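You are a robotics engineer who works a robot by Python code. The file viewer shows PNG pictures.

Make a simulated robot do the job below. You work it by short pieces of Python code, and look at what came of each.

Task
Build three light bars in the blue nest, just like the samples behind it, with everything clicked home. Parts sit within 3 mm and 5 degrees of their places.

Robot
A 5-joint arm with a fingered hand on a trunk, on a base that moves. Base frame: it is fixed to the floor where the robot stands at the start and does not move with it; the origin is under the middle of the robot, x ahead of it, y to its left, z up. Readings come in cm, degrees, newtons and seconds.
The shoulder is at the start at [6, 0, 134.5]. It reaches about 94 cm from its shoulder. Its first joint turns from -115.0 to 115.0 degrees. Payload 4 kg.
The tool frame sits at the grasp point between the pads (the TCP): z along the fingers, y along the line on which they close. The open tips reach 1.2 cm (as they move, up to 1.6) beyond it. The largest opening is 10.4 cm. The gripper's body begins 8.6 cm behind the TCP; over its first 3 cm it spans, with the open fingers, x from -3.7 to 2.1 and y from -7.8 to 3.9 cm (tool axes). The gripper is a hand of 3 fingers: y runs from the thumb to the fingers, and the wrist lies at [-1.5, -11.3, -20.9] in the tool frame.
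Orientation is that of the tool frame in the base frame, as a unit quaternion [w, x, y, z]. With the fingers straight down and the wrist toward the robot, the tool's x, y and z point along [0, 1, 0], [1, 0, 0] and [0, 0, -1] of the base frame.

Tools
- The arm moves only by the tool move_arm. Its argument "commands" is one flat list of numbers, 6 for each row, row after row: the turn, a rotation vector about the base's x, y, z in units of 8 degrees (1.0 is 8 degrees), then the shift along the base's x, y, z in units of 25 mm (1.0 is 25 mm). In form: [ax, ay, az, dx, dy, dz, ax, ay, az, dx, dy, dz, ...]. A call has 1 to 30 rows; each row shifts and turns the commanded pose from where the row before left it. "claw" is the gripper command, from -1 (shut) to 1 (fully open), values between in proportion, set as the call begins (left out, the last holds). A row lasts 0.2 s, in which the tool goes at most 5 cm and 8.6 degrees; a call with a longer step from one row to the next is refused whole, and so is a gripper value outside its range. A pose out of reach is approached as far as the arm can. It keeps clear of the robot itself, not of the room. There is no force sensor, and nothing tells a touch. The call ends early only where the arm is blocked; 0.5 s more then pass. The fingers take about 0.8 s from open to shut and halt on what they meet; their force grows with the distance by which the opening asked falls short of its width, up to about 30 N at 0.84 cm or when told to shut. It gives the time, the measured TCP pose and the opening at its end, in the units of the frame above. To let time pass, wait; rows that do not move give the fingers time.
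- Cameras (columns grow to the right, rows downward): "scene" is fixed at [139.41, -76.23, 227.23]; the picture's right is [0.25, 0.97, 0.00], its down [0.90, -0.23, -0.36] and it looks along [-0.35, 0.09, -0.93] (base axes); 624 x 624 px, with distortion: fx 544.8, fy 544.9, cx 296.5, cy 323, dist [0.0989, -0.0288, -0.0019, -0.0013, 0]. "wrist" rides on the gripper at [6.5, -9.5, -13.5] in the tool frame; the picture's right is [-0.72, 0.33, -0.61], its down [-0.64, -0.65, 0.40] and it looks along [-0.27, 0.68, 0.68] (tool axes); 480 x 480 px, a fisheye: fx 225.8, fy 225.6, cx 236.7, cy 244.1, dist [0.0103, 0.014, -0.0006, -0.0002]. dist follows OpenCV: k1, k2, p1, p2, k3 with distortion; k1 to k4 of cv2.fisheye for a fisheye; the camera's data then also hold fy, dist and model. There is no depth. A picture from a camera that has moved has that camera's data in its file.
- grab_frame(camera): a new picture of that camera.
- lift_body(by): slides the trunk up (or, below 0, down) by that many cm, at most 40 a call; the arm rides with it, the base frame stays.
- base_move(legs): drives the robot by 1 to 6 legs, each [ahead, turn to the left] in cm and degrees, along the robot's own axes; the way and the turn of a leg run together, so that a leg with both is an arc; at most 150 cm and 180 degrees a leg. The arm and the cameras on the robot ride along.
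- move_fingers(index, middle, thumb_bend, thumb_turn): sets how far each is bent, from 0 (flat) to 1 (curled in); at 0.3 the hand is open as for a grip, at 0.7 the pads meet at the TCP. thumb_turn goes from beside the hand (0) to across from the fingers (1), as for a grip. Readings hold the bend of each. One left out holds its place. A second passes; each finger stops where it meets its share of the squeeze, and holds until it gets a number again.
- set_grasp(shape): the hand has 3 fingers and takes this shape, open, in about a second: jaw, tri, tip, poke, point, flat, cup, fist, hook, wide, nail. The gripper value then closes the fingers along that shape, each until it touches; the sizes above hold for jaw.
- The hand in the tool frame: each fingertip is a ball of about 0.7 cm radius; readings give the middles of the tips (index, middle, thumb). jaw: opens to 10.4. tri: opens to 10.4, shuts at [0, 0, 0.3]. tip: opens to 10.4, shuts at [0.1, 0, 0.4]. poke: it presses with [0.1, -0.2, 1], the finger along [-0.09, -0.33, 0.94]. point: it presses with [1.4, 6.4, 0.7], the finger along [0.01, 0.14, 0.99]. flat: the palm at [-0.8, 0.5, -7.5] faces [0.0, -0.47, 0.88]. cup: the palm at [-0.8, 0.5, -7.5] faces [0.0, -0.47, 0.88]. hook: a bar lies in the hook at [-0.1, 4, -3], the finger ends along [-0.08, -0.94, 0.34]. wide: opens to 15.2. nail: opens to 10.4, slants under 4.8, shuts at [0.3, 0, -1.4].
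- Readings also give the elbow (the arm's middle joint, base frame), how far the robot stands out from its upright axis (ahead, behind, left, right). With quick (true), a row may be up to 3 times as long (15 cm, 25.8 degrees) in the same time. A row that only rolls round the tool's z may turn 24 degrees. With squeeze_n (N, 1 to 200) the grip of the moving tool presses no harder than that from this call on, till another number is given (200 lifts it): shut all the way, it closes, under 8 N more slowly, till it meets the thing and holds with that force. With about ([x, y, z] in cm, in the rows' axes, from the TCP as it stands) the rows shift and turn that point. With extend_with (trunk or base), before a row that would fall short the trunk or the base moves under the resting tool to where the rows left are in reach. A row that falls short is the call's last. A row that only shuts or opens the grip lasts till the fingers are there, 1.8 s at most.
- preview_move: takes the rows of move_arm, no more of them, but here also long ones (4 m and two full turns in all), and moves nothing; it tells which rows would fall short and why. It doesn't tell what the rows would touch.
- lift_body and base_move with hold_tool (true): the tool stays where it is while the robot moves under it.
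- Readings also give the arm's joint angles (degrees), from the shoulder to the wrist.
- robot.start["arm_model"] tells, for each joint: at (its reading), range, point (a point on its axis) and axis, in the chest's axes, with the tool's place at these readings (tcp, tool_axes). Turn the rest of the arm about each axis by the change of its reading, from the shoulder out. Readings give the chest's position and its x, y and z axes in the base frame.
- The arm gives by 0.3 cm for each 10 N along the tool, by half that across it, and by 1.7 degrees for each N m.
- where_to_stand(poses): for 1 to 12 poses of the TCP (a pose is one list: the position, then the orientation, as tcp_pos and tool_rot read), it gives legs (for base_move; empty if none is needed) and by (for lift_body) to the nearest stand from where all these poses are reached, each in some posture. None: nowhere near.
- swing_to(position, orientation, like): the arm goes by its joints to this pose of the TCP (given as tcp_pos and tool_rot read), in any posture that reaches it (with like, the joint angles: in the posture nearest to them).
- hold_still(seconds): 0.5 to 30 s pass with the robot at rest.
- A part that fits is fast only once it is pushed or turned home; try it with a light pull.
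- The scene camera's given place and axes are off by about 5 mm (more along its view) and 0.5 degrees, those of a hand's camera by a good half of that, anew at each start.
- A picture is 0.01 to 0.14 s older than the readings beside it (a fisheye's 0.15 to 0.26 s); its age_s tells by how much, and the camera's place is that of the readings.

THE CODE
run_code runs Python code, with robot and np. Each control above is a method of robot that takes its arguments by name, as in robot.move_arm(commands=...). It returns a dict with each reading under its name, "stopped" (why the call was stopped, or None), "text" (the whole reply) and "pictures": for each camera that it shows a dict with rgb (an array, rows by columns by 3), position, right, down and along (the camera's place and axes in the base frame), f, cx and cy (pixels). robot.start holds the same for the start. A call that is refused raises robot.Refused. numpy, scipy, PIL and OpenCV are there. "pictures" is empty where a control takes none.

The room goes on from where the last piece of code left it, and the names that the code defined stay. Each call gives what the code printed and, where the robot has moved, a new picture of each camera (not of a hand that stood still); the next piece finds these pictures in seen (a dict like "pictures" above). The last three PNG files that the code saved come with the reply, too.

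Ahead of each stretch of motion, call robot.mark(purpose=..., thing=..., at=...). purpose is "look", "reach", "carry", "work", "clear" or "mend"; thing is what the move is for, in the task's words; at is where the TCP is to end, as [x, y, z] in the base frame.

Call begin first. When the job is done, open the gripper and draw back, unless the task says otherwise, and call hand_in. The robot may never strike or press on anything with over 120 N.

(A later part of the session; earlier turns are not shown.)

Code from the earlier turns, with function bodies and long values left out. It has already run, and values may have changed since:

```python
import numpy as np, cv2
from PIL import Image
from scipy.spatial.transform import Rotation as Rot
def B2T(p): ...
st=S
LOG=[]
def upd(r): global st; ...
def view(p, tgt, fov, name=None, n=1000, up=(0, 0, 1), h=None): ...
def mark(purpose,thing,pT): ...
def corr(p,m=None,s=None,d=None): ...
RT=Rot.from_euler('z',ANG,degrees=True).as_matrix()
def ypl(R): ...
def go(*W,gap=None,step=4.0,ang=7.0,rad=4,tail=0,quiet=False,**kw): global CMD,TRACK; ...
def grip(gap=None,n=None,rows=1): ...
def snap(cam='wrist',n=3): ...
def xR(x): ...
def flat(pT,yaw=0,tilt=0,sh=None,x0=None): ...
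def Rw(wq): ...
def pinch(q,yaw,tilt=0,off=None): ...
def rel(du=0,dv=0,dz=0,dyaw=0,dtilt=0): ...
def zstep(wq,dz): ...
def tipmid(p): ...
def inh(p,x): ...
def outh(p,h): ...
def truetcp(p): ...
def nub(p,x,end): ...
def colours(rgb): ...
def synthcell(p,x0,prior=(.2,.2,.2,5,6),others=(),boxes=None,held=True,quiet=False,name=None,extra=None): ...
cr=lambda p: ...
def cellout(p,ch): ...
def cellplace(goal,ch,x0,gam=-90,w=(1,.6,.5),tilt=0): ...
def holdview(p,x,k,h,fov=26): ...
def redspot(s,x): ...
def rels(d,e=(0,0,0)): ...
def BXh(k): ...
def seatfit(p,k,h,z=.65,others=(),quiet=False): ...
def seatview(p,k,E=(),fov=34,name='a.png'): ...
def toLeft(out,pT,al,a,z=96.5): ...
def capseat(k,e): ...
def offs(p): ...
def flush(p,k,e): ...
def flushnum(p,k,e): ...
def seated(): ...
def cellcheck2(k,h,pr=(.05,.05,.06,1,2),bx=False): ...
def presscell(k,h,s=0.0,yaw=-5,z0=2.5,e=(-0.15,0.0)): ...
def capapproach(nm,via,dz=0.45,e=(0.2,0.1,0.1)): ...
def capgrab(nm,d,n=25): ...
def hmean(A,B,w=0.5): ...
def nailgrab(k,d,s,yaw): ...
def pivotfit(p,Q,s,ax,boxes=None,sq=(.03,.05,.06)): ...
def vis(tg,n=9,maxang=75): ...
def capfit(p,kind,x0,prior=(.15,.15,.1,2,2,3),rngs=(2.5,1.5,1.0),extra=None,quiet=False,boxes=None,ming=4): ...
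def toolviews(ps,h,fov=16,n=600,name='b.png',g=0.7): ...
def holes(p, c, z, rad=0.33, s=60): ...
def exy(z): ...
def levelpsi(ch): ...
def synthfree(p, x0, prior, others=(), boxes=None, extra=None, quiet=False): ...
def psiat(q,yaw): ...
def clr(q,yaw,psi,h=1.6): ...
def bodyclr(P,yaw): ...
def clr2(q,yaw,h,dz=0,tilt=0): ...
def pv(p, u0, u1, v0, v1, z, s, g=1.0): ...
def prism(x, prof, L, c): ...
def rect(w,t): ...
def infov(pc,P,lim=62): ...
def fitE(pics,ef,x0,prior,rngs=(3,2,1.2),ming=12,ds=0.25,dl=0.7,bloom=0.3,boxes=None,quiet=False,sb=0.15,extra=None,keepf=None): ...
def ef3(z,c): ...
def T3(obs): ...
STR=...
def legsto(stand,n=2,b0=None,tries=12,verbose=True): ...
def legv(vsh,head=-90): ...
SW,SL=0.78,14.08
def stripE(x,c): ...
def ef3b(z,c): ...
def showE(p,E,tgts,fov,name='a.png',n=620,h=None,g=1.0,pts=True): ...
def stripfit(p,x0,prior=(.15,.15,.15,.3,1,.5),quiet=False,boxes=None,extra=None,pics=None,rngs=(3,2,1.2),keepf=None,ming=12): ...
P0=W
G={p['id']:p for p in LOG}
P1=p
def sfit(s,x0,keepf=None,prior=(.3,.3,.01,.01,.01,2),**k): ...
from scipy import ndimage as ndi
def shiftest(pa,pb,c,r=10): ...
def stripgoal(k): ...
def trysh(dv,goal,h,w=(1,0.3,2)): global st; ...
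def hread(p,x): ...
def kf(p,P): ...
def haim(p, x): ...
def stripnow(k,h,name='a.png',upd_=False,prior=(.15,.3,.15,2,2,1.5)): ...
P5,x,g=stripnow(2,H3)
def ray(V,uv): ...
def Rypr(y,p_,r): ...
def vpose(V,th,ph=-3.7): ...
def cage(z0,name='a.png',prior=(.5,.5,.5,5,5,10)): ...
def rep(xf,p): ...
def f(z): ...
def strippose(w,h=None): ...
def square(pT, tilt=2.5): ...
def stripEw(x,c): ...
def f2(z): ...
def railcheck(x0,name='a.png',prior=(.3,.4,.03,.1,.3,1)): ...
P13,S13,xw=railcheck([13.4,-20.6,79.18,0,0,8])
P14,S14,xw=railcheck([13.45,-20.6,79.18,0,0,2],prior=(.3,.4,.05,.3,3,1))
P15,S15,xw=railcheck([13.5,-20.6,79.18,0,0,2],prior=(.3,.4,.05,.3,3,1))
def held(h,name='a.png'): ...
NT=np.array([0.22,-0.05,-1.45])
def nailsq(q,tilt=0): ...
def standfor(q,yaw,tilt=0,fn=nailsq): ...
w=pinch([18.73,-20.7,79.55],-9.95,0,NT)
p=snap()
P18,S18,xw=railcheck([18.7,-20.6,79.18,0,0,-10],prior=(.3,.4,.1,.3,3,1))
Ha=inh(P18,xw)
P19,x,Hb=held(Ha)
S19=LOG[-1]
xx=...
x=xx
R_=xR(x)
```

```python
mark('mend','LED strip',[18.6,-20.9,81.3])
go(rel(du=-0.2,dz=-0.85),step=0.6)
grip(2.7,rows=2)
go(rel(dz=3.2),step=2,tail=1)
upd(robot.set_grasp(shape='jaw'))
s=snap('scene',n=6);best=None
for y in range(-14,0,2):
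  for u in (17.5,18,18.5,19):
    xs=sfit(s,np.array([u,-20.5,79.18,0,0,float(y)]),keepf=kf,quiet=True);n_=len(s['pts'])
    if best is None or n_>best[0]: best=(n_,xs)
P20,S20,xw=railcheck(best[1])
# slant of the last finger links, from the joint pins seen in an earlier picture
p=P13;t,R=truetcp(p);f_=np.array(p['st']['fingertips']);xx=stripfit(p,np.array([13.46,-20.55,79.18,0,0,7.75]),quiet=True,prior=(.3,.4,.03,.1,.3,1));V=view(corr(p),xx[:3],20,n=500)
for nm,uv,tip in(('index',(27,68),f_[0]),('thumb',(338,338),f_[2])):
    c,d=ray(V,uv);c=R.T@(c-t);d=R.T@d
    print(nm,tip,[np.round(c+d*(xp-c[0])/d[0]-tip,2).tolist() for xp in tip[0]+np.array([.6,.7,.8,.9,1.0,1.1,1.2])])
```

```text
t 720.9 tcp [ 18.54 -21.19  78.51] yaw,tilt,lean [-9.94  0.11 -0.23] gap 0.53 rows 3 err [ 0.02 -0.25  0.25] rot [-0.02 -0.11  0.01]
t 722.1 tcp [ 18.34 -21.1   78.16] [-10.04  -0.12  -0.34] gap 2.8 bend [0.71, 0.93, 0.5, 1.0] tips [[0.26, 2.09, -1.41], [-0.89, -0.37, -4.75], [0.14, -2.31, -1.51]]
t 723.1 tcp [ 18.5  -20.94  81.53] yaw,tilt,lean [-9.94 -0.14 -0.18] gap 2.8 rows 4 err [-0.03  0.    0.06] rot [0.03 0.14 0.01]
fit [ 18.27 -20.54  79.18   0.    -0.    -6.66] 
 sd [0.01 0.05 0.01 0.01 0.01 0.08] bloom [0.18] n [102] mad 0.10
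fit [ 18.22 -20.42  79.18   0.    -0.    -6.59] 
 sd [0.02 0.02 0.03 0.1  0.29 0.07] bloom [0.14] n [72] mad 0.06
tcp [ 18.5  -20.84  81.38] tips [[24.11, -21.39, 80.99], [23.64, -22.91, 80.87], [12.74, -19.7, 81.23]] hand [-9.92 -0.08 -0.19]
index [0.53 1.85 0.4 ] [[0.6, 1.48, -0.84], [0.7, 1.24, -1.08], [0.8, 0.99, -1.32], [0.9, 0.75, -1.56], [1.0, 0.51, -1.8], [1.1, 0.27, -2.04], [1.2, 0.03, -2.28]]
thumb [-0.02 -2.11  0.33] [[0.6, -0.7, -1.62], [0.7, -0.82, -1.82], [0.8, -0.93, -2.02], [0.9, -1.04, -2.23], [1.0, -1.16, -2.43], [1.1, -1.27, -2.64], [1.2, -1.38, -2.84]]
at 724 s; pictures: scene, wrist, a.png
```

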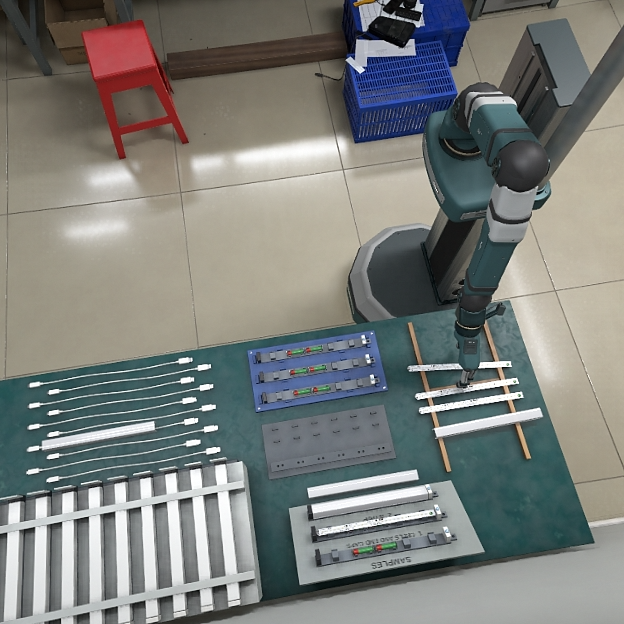

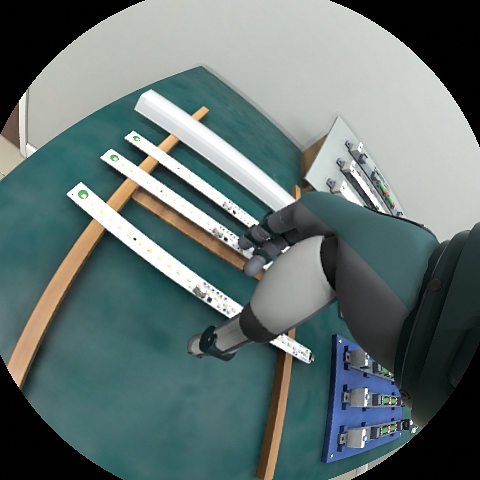

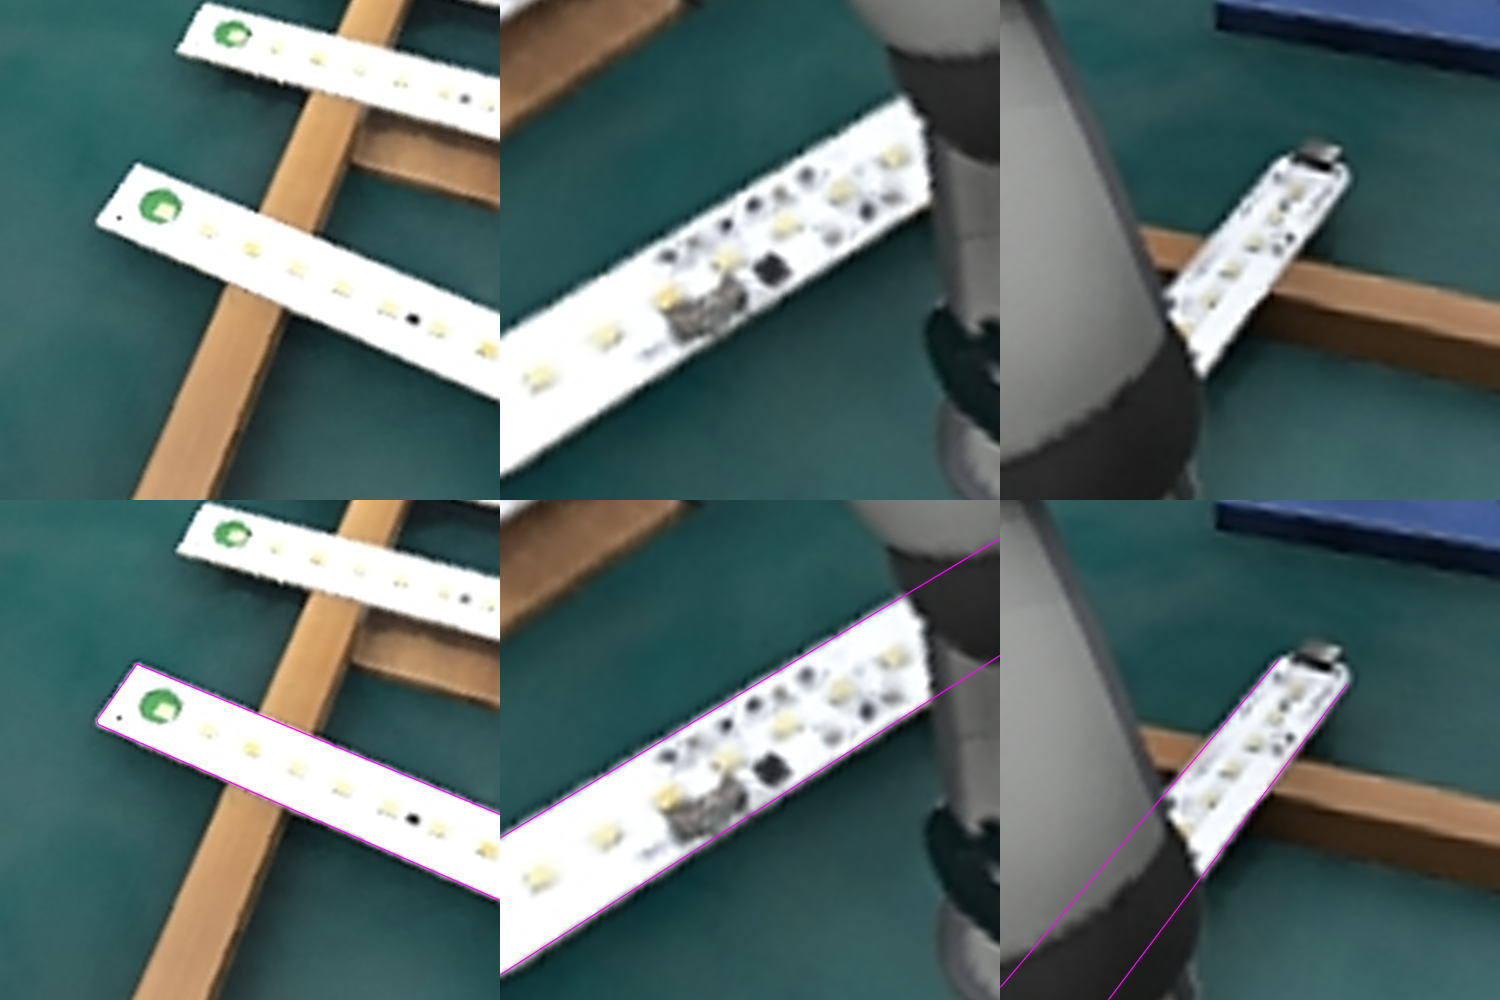

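```python
X0=np.array([18.25,-20.48,79.18,0,0,-6.6])
q=X0[:3]+xR(X0)@[0.03,0.05,-0.02];w=flat(q,-6.6,0.0);print(np.round(w,2),ypl(RT@Rw(w)))
mark('mend','LED strip',q)
go(zstep(w,1.7),gap=2.5,step=1.0,tail=1)
go(w,step=0.8,tail=2)
P21,S21,xw=railcheck(X0)
```

```text
[ 18.29 -20.43  79.16  37.06   3.63] [-6.6   0.   -2.19]
t 724.9 tcp [ 18.14 -20.6   80.83] yaw,tilt,lean [-6.6  -0.16 -2.38] gap 5.26 rows 2 err [-0.15 -0.17 -0.03] rot [-0.17  0.18 -0.  ]
t 726.9 tcp [ 18.18 -20.44  79.25] yaw,tilt,lean [-6.69 -0.09 -2.29] gap 2.67 rows 6 err [-0.11 -0.    0.09] rot [-0.09  0.1  -0.09]
fit [ 18.27 -20.54  79.18  -0.    -0.    -6.67] 
 sd [0.01 0.05 0.01 0.01 0.01 0.08] bloom [0.18] n [102] mad 0.11
fit [ 18.22 -20.43  79.18  -0.     0.04  -6.61] 
 sd [0.02 0.02 0.03 0.1  0.29 0.08] bloom [0.1] n [72] mad 0.06
tcp [ 18.18 -20.42  79.28] tips [[20.13, -20.02, 78.87], [19.95, -21.71, 78.86], [16.14, -20.26, 78.94]] hand [-6.57 -0.1  -2.25]
at 727 s; pictures: scene, wrist, a.png
```

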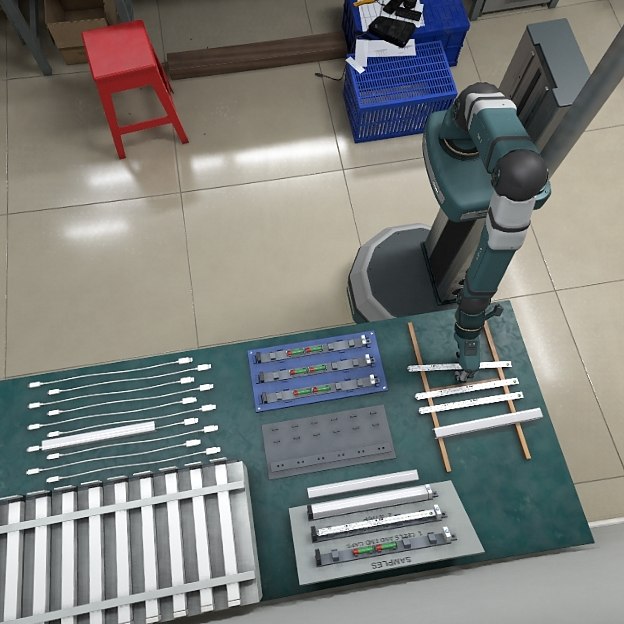

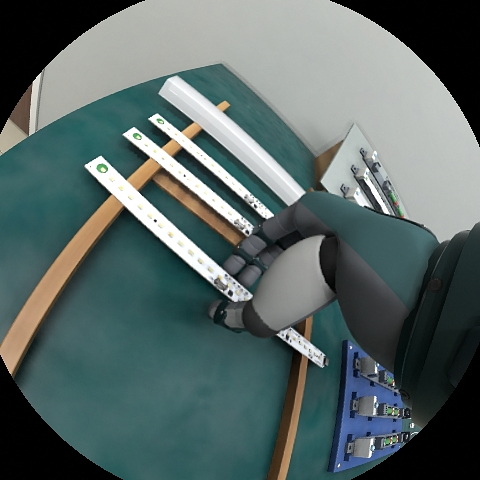

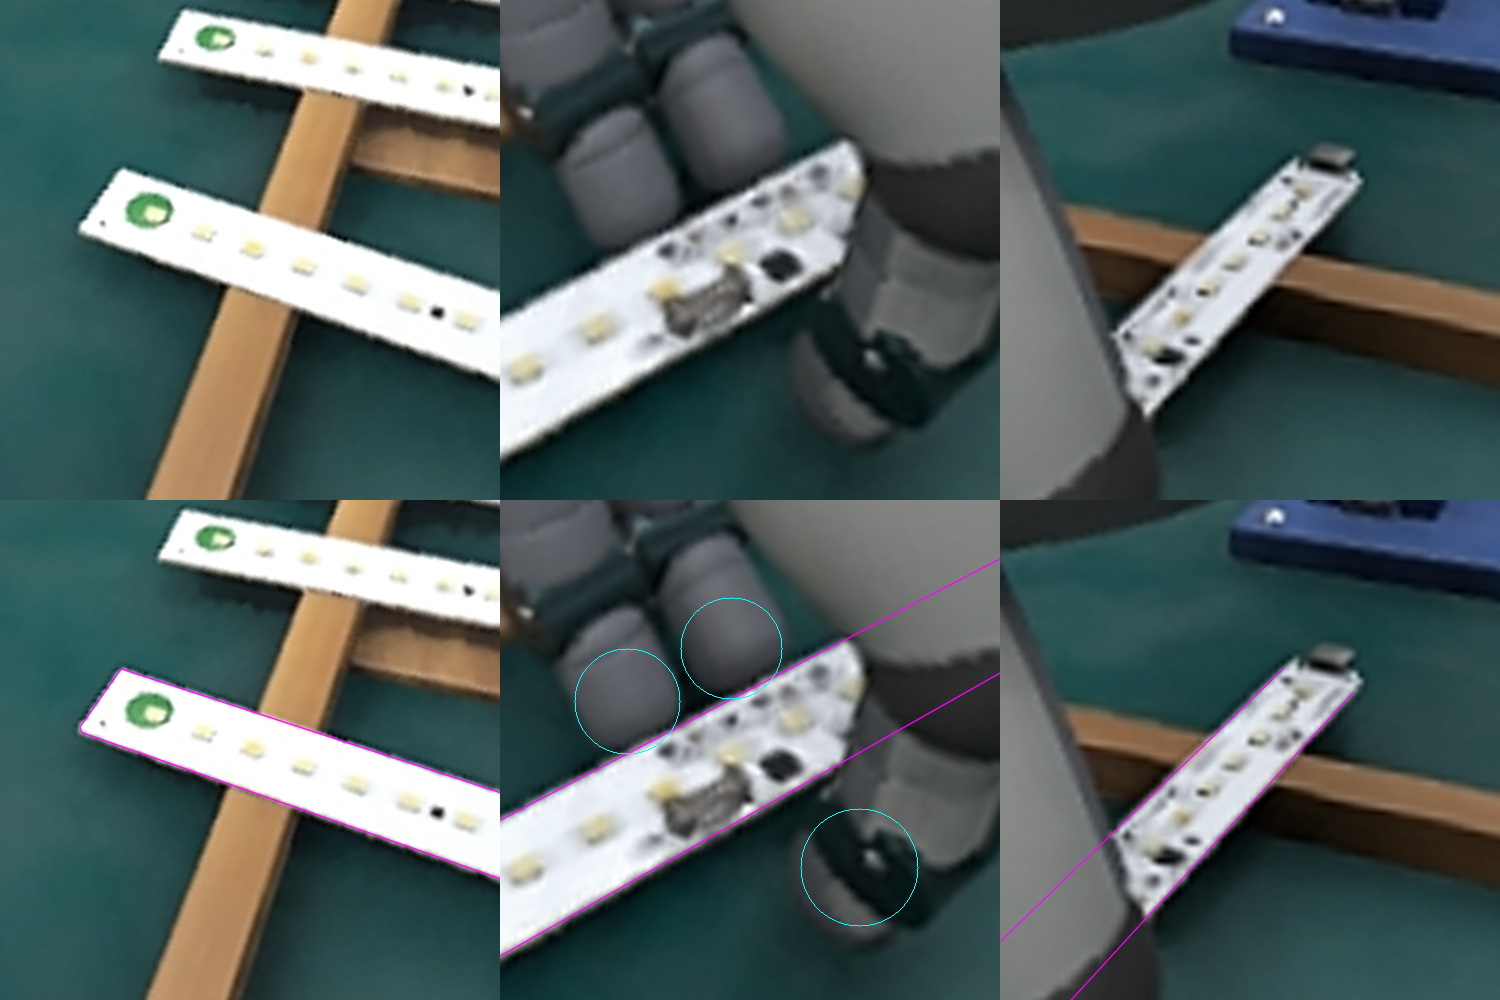

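```python
go(rel(du=0.12,dz=-0.05),gap=1.2,squeeze_n=3,tail=7)
print(st['fingertips'])
p=snap();s=snap('scene',n=6);P22,S22=p,s
def freefit(p,s,x0,rolls=(0,),name='a.png'):
    best=None;e=Rot.from_matrix(xR(x0)).as_euler('ZXY',degrees=True)
    for r0 in rolls:
      for dz in (0,0.2,-0.2):
        x1=np.r_[x0[:3]+[0,0,dz],np.degrees(Rot.from_matrix(Rypr(e[0],e[1],e[2]+r0)).as_rotvec())]
        xx=fitE([p,s],stripE,x1,(.4,.4,.3,3,8,3),bloom=0.15,sb=0.04,rngs=(6,4,3,2,1.2),keepf=kf,quiet=True);n_=len(p['pts'])+len(s['pts'])
        if best is None or n_>best[0]: best=(n_,xx,fitE.bloom.copy())
    x=best[1];R_=xR(x);t,R=truetcp(p);h=inh(p,x)
    print('n',best[0],'bloom',best[2],'centre',x[:3],'yaw,pitch,roll',Rot.from_matrix(R_).as_euler('ZXY',degrees=True),'\n in hand',h[0],'edges',[np.round(h[0]+h[1]@[a,0,0],2).tolist() for a in(-SW,SW)],'tips',p['st']['fingertips'],'gap',p['st']['finger_gap'],'hand',ypl(RT@R))
    showE(p,stripE(x,B2T(corr(p)['position'])),[x[:3]+R_@[0,11,0],x[:3],x[:3]+R_@[0,-11,0]],[30,20,22],n=500,name=name)
    return x,h
x,Hc=freefit(p,s,X0+[0,0,0.2,0,0,0],rolls=(0,12,-12))
```

```text
t 729.0 tcp [ 18.24 -20.47  79.15] yaw,tilt,lean [-6.69 -0.09 -2.29] gap 1.24 rows 8 err [-0.17 -0.04  0.04] rot [-0.11  0.1  -0.09]
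[[0.62, 1.22, 0.37], [-1.14, 1.3, 0.43], [0.0, -1.32, 0.18]]
n 133 bloom [0.17 0.15] centre [ 18.66 -20.51  79.32] yaw,pitch,roll [ -6.8   -0.12 -21.13] 
 in hand [-0.    0.28 -0.19] edges [[0.01, -0.45, 0.09], [-0.02, 1.0, -0.48]] tips [[0.62, 1.22, 0.37], [-1.14, 1.3, 0.43], [0.0, -1.32, 0.18]] gap 1.24 hand [-6.52 -0.15 -2.35]
at 729 s; pictures: scene, wrist, a.png
```

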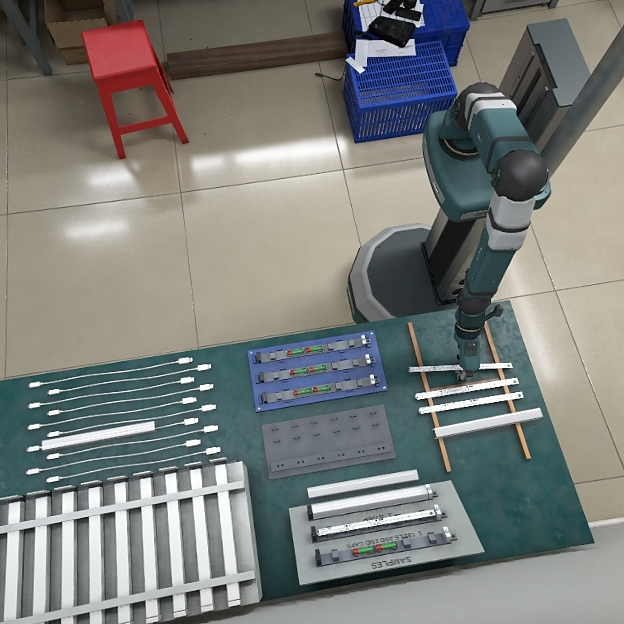

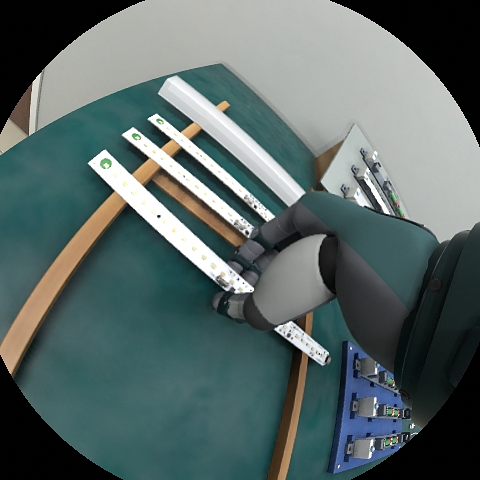

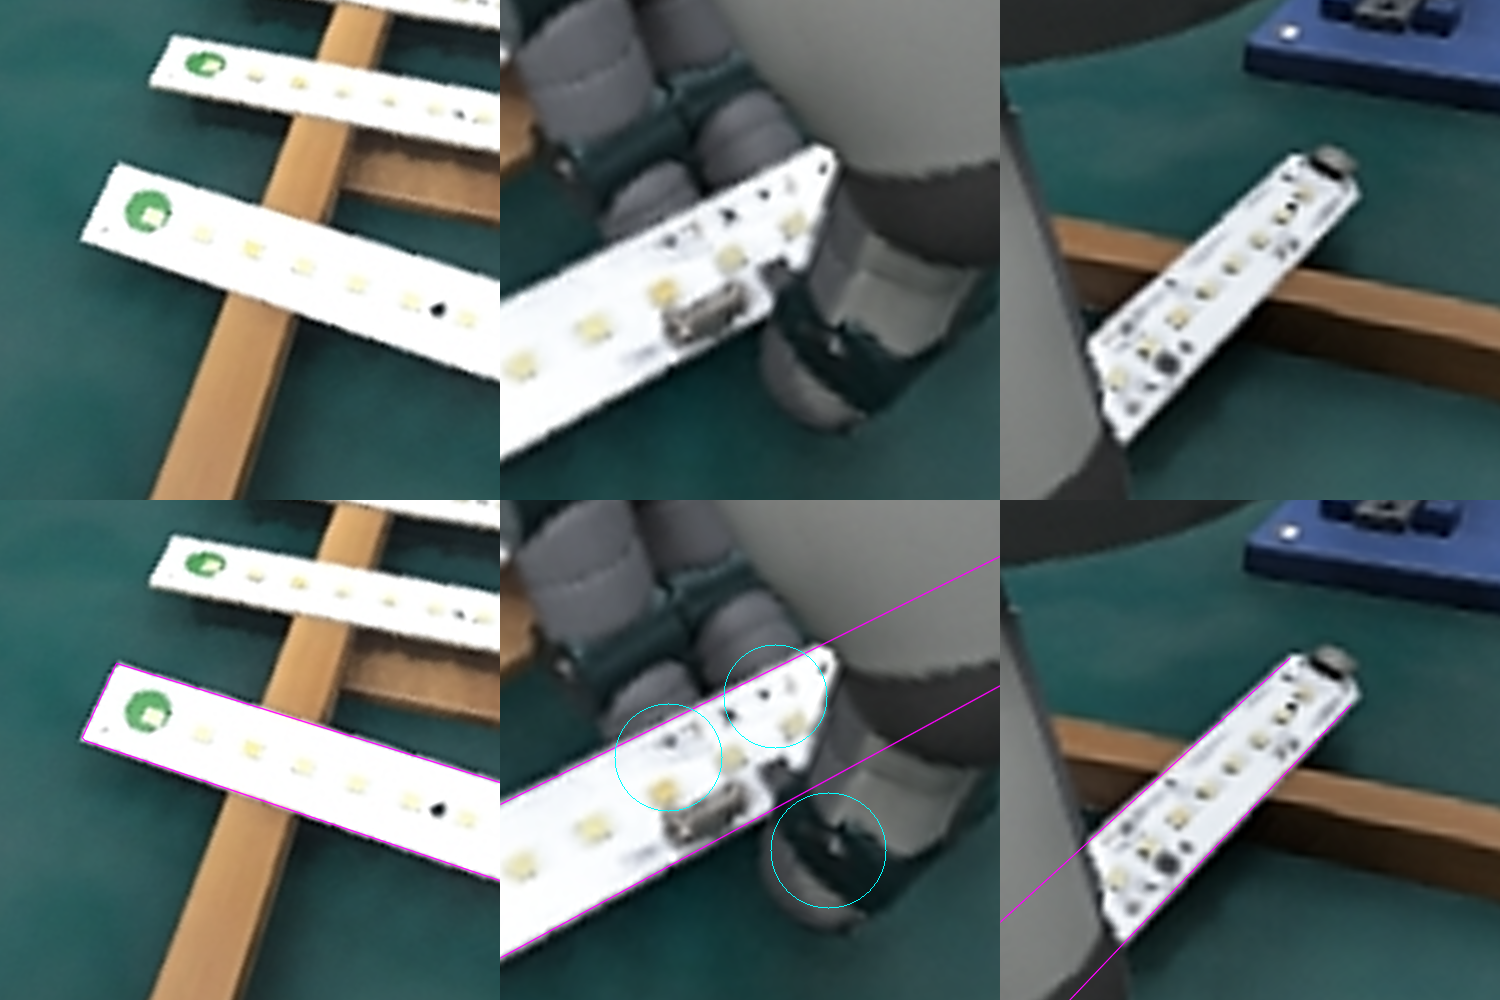

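```python
X0=np.array([18.62,-20.51,79.18,0,0,-6.8])
w=flat([18.72,-20.42,79.59],-6.8,3.0);print(np.round(w,2),ypl(RT@Rw(w)))
grip(2.4,n=10,rows=2)
go(w,step=0.5,tail=3)
P23,S23,xw=railcheck(X0)
for j in(1,2): stripfit(P23,STR[j],prior=(.3,.4,.03,.1,.3,1))
print('first grip, same measures')
for p_ in (G['W193'],P0):
    t,R=truetcp(p_);print(p_['id'],t,B2T(p_['st']['tcp_pos']),p_['st']['finger_gap'])
    for j in(1,2): stripfit(p_,STR[j],prior=(.3,.4,.03,.1,.3,1))
```

```text
[ 18.72 -20.42  79.59  40.05   3.3 ] [-6.8   3.   -2.12]
t 730.0 tcp [ 18.24 -20.47  79.15] [-6.69 -0.09 -2.29] gap 2.6 bend [0.61, 0.61, 0.6, 1.0] tips [[0.5, 1.96, 0.28], [-1.05, 1.9, 0.4], [-0.01, -1.98, 0.35]]
t 731.3 tcp [ 18.7  -20.47  79.56] yaw,tilt,lean [-6.63  2.7  -2.49] gap 2.62 rows 6 err [-0.02 -0.05 -0.03] rot [-0.33  0.34  0.15]
fit [ 18.73 -20.56  79.18  -0.    -0.    -6.89] 
 sd [0.01 0.05 0.01 0.01 0.01 0.07] bloom [0.1] n [101] mad 0.11
fit [ 18.77 -20.39  79.18  -0.     0.06  -6.65] 
 sd [0.03 0.02 0.03 0.1  0.29 0.09] bloom [0.08] n [72] mad 0.09
tcp [ 18.76 -20.32  79.6 ] tips [[20.78, -20.06, 79.39], [20.54, -21.59, 79.34], [16.81, -20.12, 79.15]] hand [-6.47  2.77 -2.51]
fit [ 24.85 -20.09  79.2   -0.01   0.12   0.35] 
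 sd [0.04 0.02 0.03 0.1  0.29 0.17] bloom [0.02] n [48] mad 0.08
fit [ 28.82 -20.09  79.2   -0.01   0.12   0.31] 
 sd [0.05 0.03 0.03 0.1  0.29 0.2 ] bloom [0.03] n [54] mad 0.07
first grip, same measures
W193 [ 20.88 -20.15  79.68] [ 20.77 -20.05  79.65] 2.21
fit [ 24.72 -20.29  79.19  -0.     0.12   0.07] 
 sd [0.03 0.03 0.03 0.1  0.29 0.12] bloom [0.01] n [56] mad 0.08
fit [ 28.72 -20.28  79.2   -0.01   0.09   0.03] 
 sd [0.04 0.03 0.03 0.1  0.29 0.18] bloom [0.06] n [48] mad 0.07
W194 [ 20.88 -20.14  79.61] [ 20.78 -20.04  79.64] 0.95
fit [ 24.78 -20.31  79.19  -0.01   0.17   0.05] 
 sd [0.03 0.03 0.03 0.1  0.29 0.12] bloom [-0.02] n [57] mad 0.10
fit [ 28.72 -20.31  79.19  -0.01   0.12  -0.1 ] 
 sd [0.04 0.03 0.03 0.1  0.29 0.18] bloom [0.02] n [48] mad 0.09
at 731 s; pictures: scene, wrist, a.png
```

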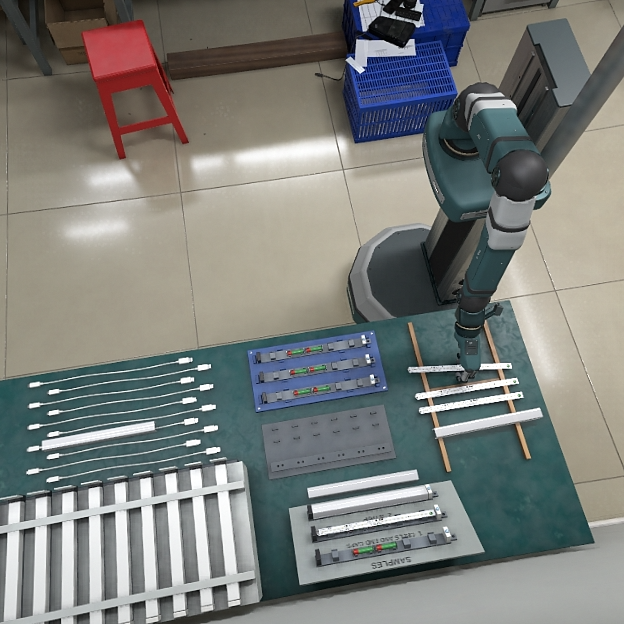

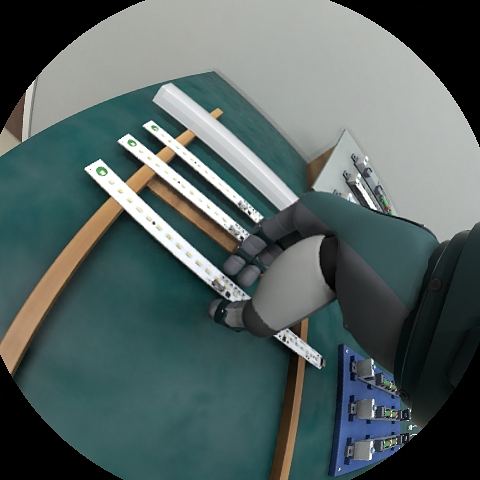

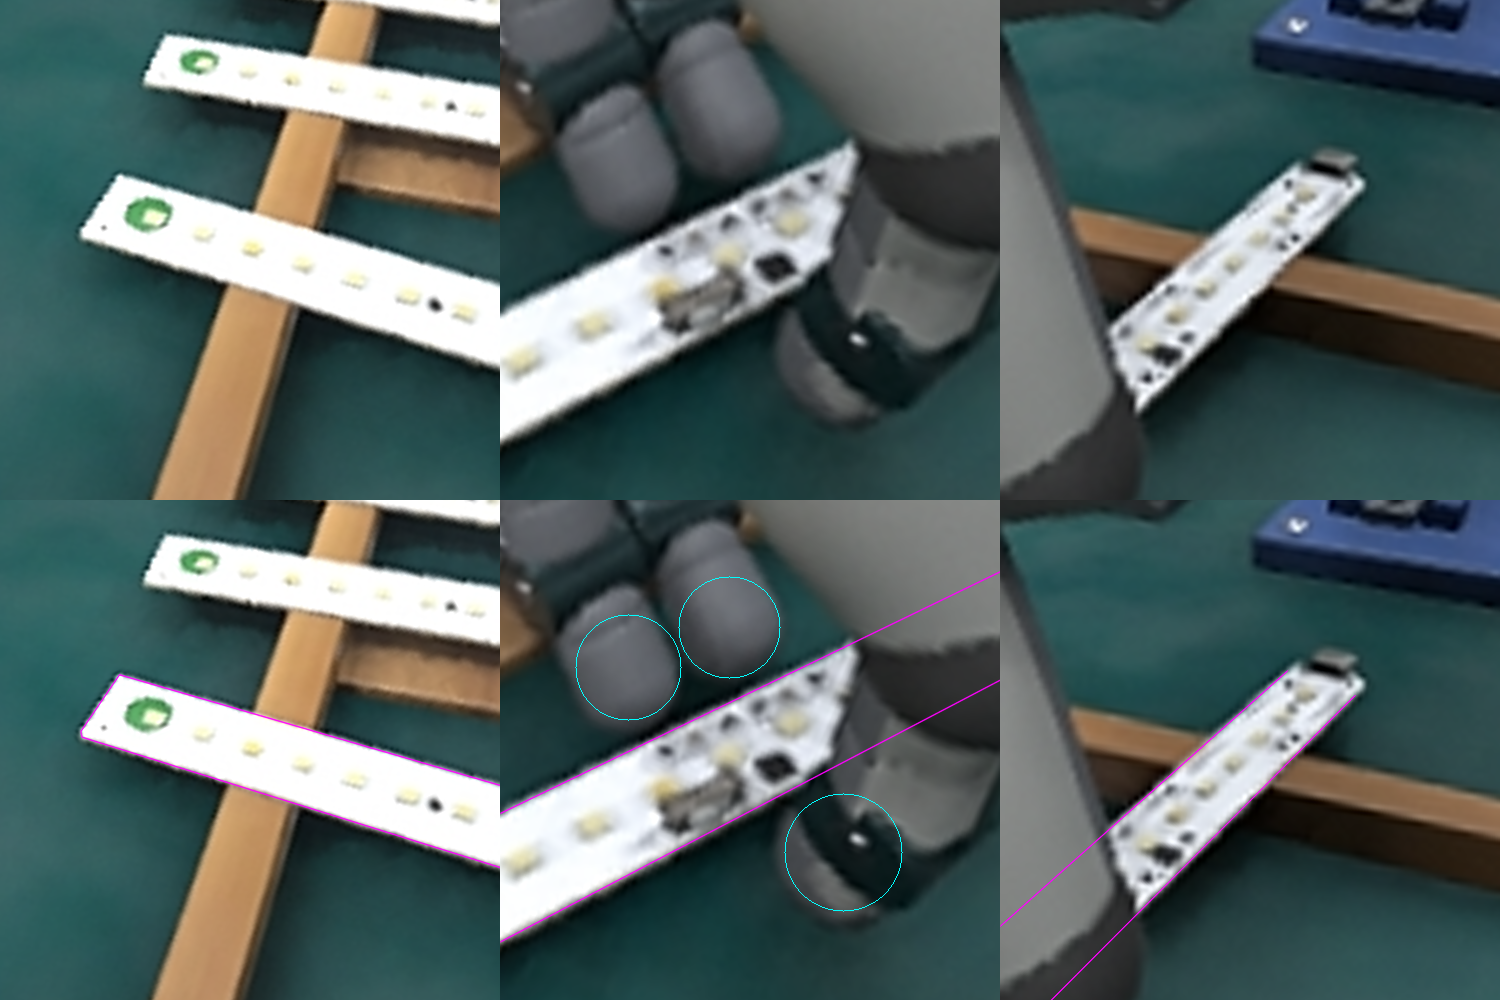

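```python
go(rel(dz=0.07,du=0.03,dyaw=-0.1),gap=1.95,tail=2)
p=snap();t,R=truetcp(p);print(t)
def camz(p):
    # height and reach of the hand, from the two lying strips as in the first grip
    o=[stripfit(p,STR[j],prior=(.3,.4,.001,.1,.3,1),quiet=True)[0] for j in LYING];t=truetcp(p)[0];return t,np.round(o,2)
LYING=(1,2)
for p_ in (G['W193'],P0,P15,P23,p): print(p_['id'],camz(p_))
grip(0.95,n=11,rows=5)
p=snap();s=snap('scene',n=6);P24,S24=p,s
x,Hc=freefit(p,s,xw,rolls=(0,12,-12));print(camz(p))
```

```text
t 732.4 tcp [ 18.76 -20.51  79.79] yaw,tilt,lean [-6.63  2.7  -2.49] gap 2.0 rows 3 err [ 0.01 -0.1   0.13] rot [-0.42  0.35  0.25]
[ 18.77 -20.4   79.67]
W193 (array([ 20.88, -20.15,  79.68]), array([24.71, 28.72]))
W194 (array([ 20.88, -20.14,  79.61]), array([24.77, 28.71]))
W226 (array([ 13.51, -20.38,  79.83]), array([24.98, 29.01]))
W244 (array([ 18.76, -20.32,  79.6 ]), array([24.85, 28.82]))
W246 (array([ 18.77, -20.4 ,  79.67]), array([24.73, 28.68]))
t 733.9 tcp [ 18.76 -20.5   79.78] [-6.63  2.7  -2.49] gap 1.53 bend [0.66, 0.66, 0.64, 1.0] tips [[0.52, 1.33, 0.33], [-1.08, 1.32, 0.31], [0.07, -1.29, 0.2]]
n 130 bloom [0.15 0.14] centre [ 18.83 -20.54  79.25] yaw,pitch,roll [-8.44 -0.4   0.93] 
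 in hand [-0.12  0.06  0.43] edges [[-0.1, -0.72, 0.38], [-0.14, 0.83, 0.48]] tips [[0.52, 1.33, 0.33], [-1.08, 1.32, 0.31], [0.07, -1.29, 0.2]] gap 1.53 hand [-6.54  2.7  -2.38]
(array([ 18.77, -20.4 ,  79.67]), array([24.75, 28.7 ]))
at 734 s; pictures: scene, wrist, a.png
```

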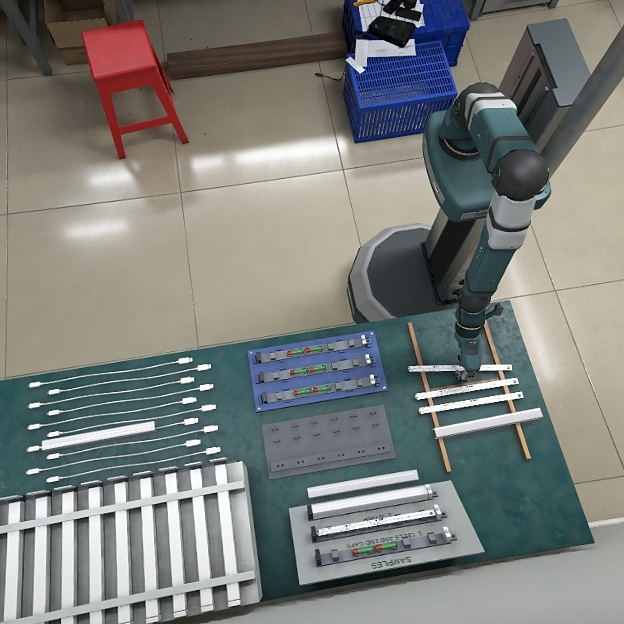

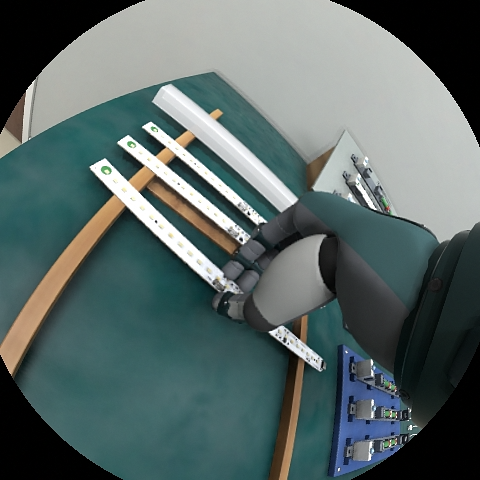

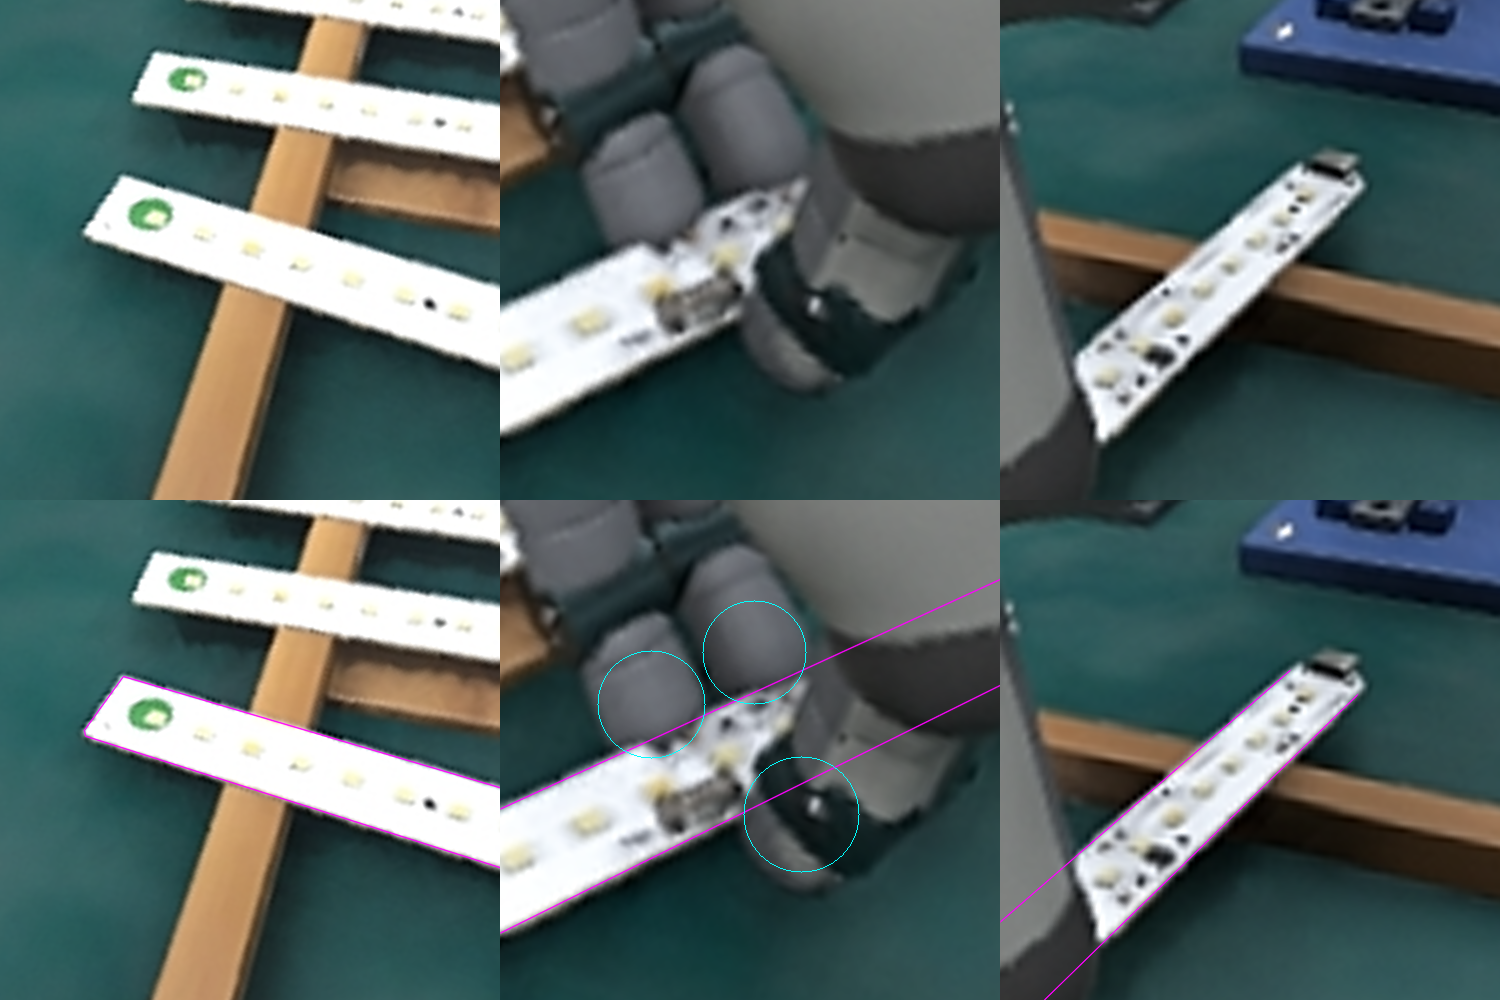

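```python
ims=[]
for p_ in (P0,P1,P5,P14,P15,P24):
    o=cv2.resize(p_['rgb'][245:325,200:280],None,fx=7,fy=7,interpolation=cv2.INTER_CUBIC);o=((o/255.)**0.7*255).astype(np.uint8)
    for k in range(0,560,70): o[k,::4]=(0,255,0);o[::4,k]=(0,255,0)
    cv2.putText(o,p_['id']+' %.2f'%p_['st']['finger_gap'],(5,20),0,0.6,(255,0,255),2);ims.append(o)
Image.fromarray(np.vstack([np.hstack(ims[:3]),np.hstack(ims[3:])])).save('a.png')
def track(pa,pb,c,r):
    a=pa['rgb'].astype(np.float32).mean(2);b=pb['rgb'].astype(np.float32).mean(2);Y,X=np.mgrid[-r:r+1,-r:r+1].astype(np.float32);m=X**2+Y**2<=r*r
    A=ndi.map_coordinates(a,[Y+c[1],X+c[0]],order=1)[m];A=(A-A.mean())/A.std();best=(-9,)
    for dx in np.arange(-5,5.01,.2):
        for dy in np.arange(-5,5.01,.2):
            B=ndi.map_coordinates(b,[Y+c[1]+dy,X+c[0]+dx],order=1)[m];sc=(A*(B-B.mean())/B.std()).mean()
            if sc>best[0]: best=(sc,dx,dy)
    return np.round(best,2)
for p_ in (P1,P5,P14,P15,P24): print(p_['id'],'thumb',track(P0,p_,(229,305),6),'index',track(P0,p_,(233,259),6),p_['st']['bend'])
```

```text
W196 thumb [ 0.99  0.2  -0.2 ] index [0.85 1.4  1.  ] [0.66, 0.66, 0.65, 1.0]
W203 thumb [0.95 0.6  0.4 ] index [0.8 0.8 0.8] [0.67, 0.67, 0.66, 1.0]
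W224 thumb [0.98 0.   1.2 ] index [ 0.8  0.4 -2. ] [0.67, 0.65, 0.65, 1.0]
W226 thumb [0.97 0.4  0.6 ] index [ 0.82  1.4  -3.  ] [0.65, 0.65, 0.65, 1.0]
W247 thumb [ 0.98 -0.2   1.4 ] index [ 0.77  1.4  -2.2 ] [0.66, 0.66, 0.64, 1.0]
at 734 s; pictures: a.png
```

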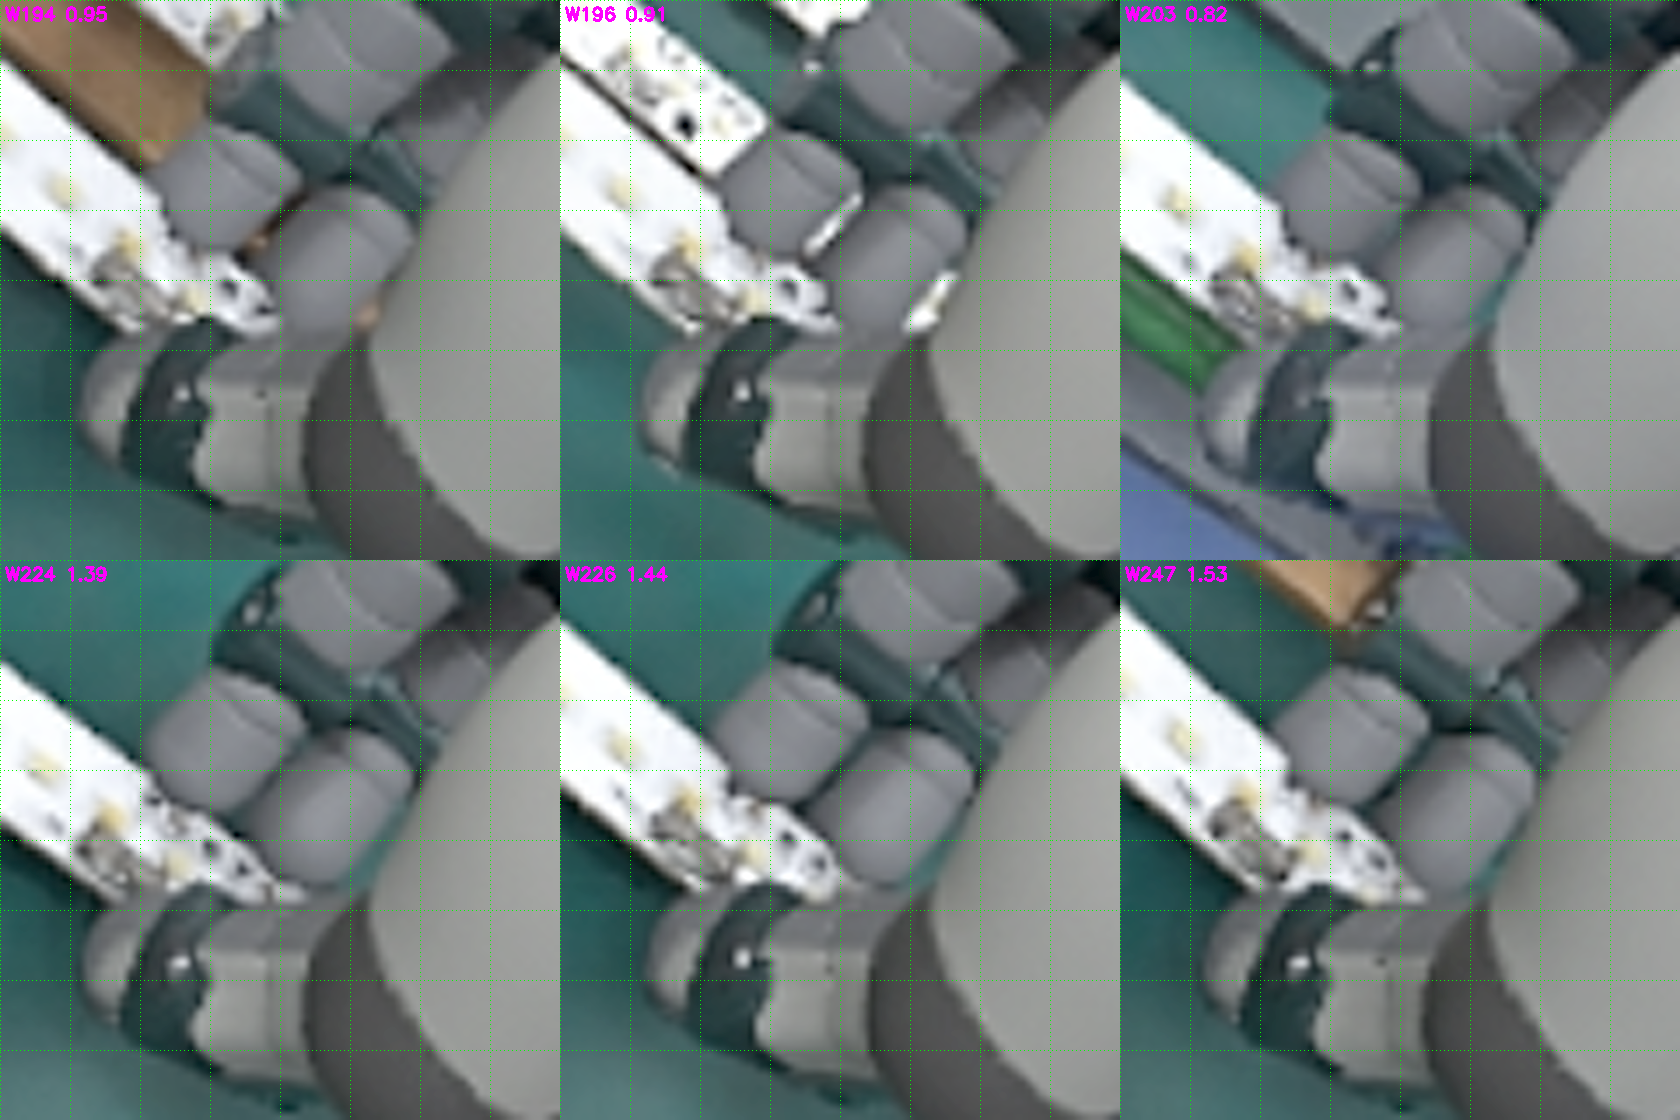

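```python
grip(n=18,rows=3)
p=snap();s=snap('scene',n=6);x,Hc=freefit(p,s,x,rolls=(0,12,-12),name='b.png')
e=Rot.from_matrix(xR(x)).as_euler('ZXY',degrees=True)
if abs(e[2])<8:
    mark('carry','LED strip',[18.41,-60.3,81.6])
    go(rel(dz=0.9),step=0.6,tail=4)
    p=snap();s=snap('scene',n=6);x,Hc=freefit(p,s,outh(p,Hc),rolls=(0,12,-12));P25=p
```

```text
t 734.7 tcp [ 18.76 -20.5   79.78] [-6.63  2.7  -2.49] gap 1.38 bend [0.67, 0.65, 0.65, 1.0] tips [[0.67, 1.3, 0.34], [-1.13, 1.29, 0.38], [0.07, -1.29, 0.2]]
n 127 bloom [0.15 0.13] centre [ 18.86 -20.51  79.22] yaw,pitch,roll [-5.73  0.22  1.41] 
 in hand [-0.08  0.08  0.46] edges [[-0.09, -0.69, 0.41], [-0.07, 0.86, 0.52]] tips [[0.67, 1.3, 0.34], [-1.13, 1.29, 0.38], [0.07, -1.29, 0.2]] gap 1.38 hand [-6.54  2.7  -2.38]
t 736.2 tcp [ 18.66 -20.32  80.6 ] yaw,tilt,lean [-6.54  2.68 -2.33] gap 1.37 rows 7 err [-0.09  0.09  0.04] rot [-0.26  0.35  0.34]
n 127 bloom [0.15 0.16] centre [ 18.83 -20.45  80.24] yaw,pitch,roll [-5.71  0.99  1.44] 
 in hand [-0.07  0.1   0.47] edges [[-0.08, -0.68, 0.42], [-0.06, 0.88, 0.53]] tips [[0.72, 1.39, 0.37], [-1.13, 1.29, 0.38], [0.07, -1.29, 0.2]] gap 1.37 hand [-6.5   2.76 -2.31]
at 736 s; pictures: scene, wrist, b.png, a.png
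```

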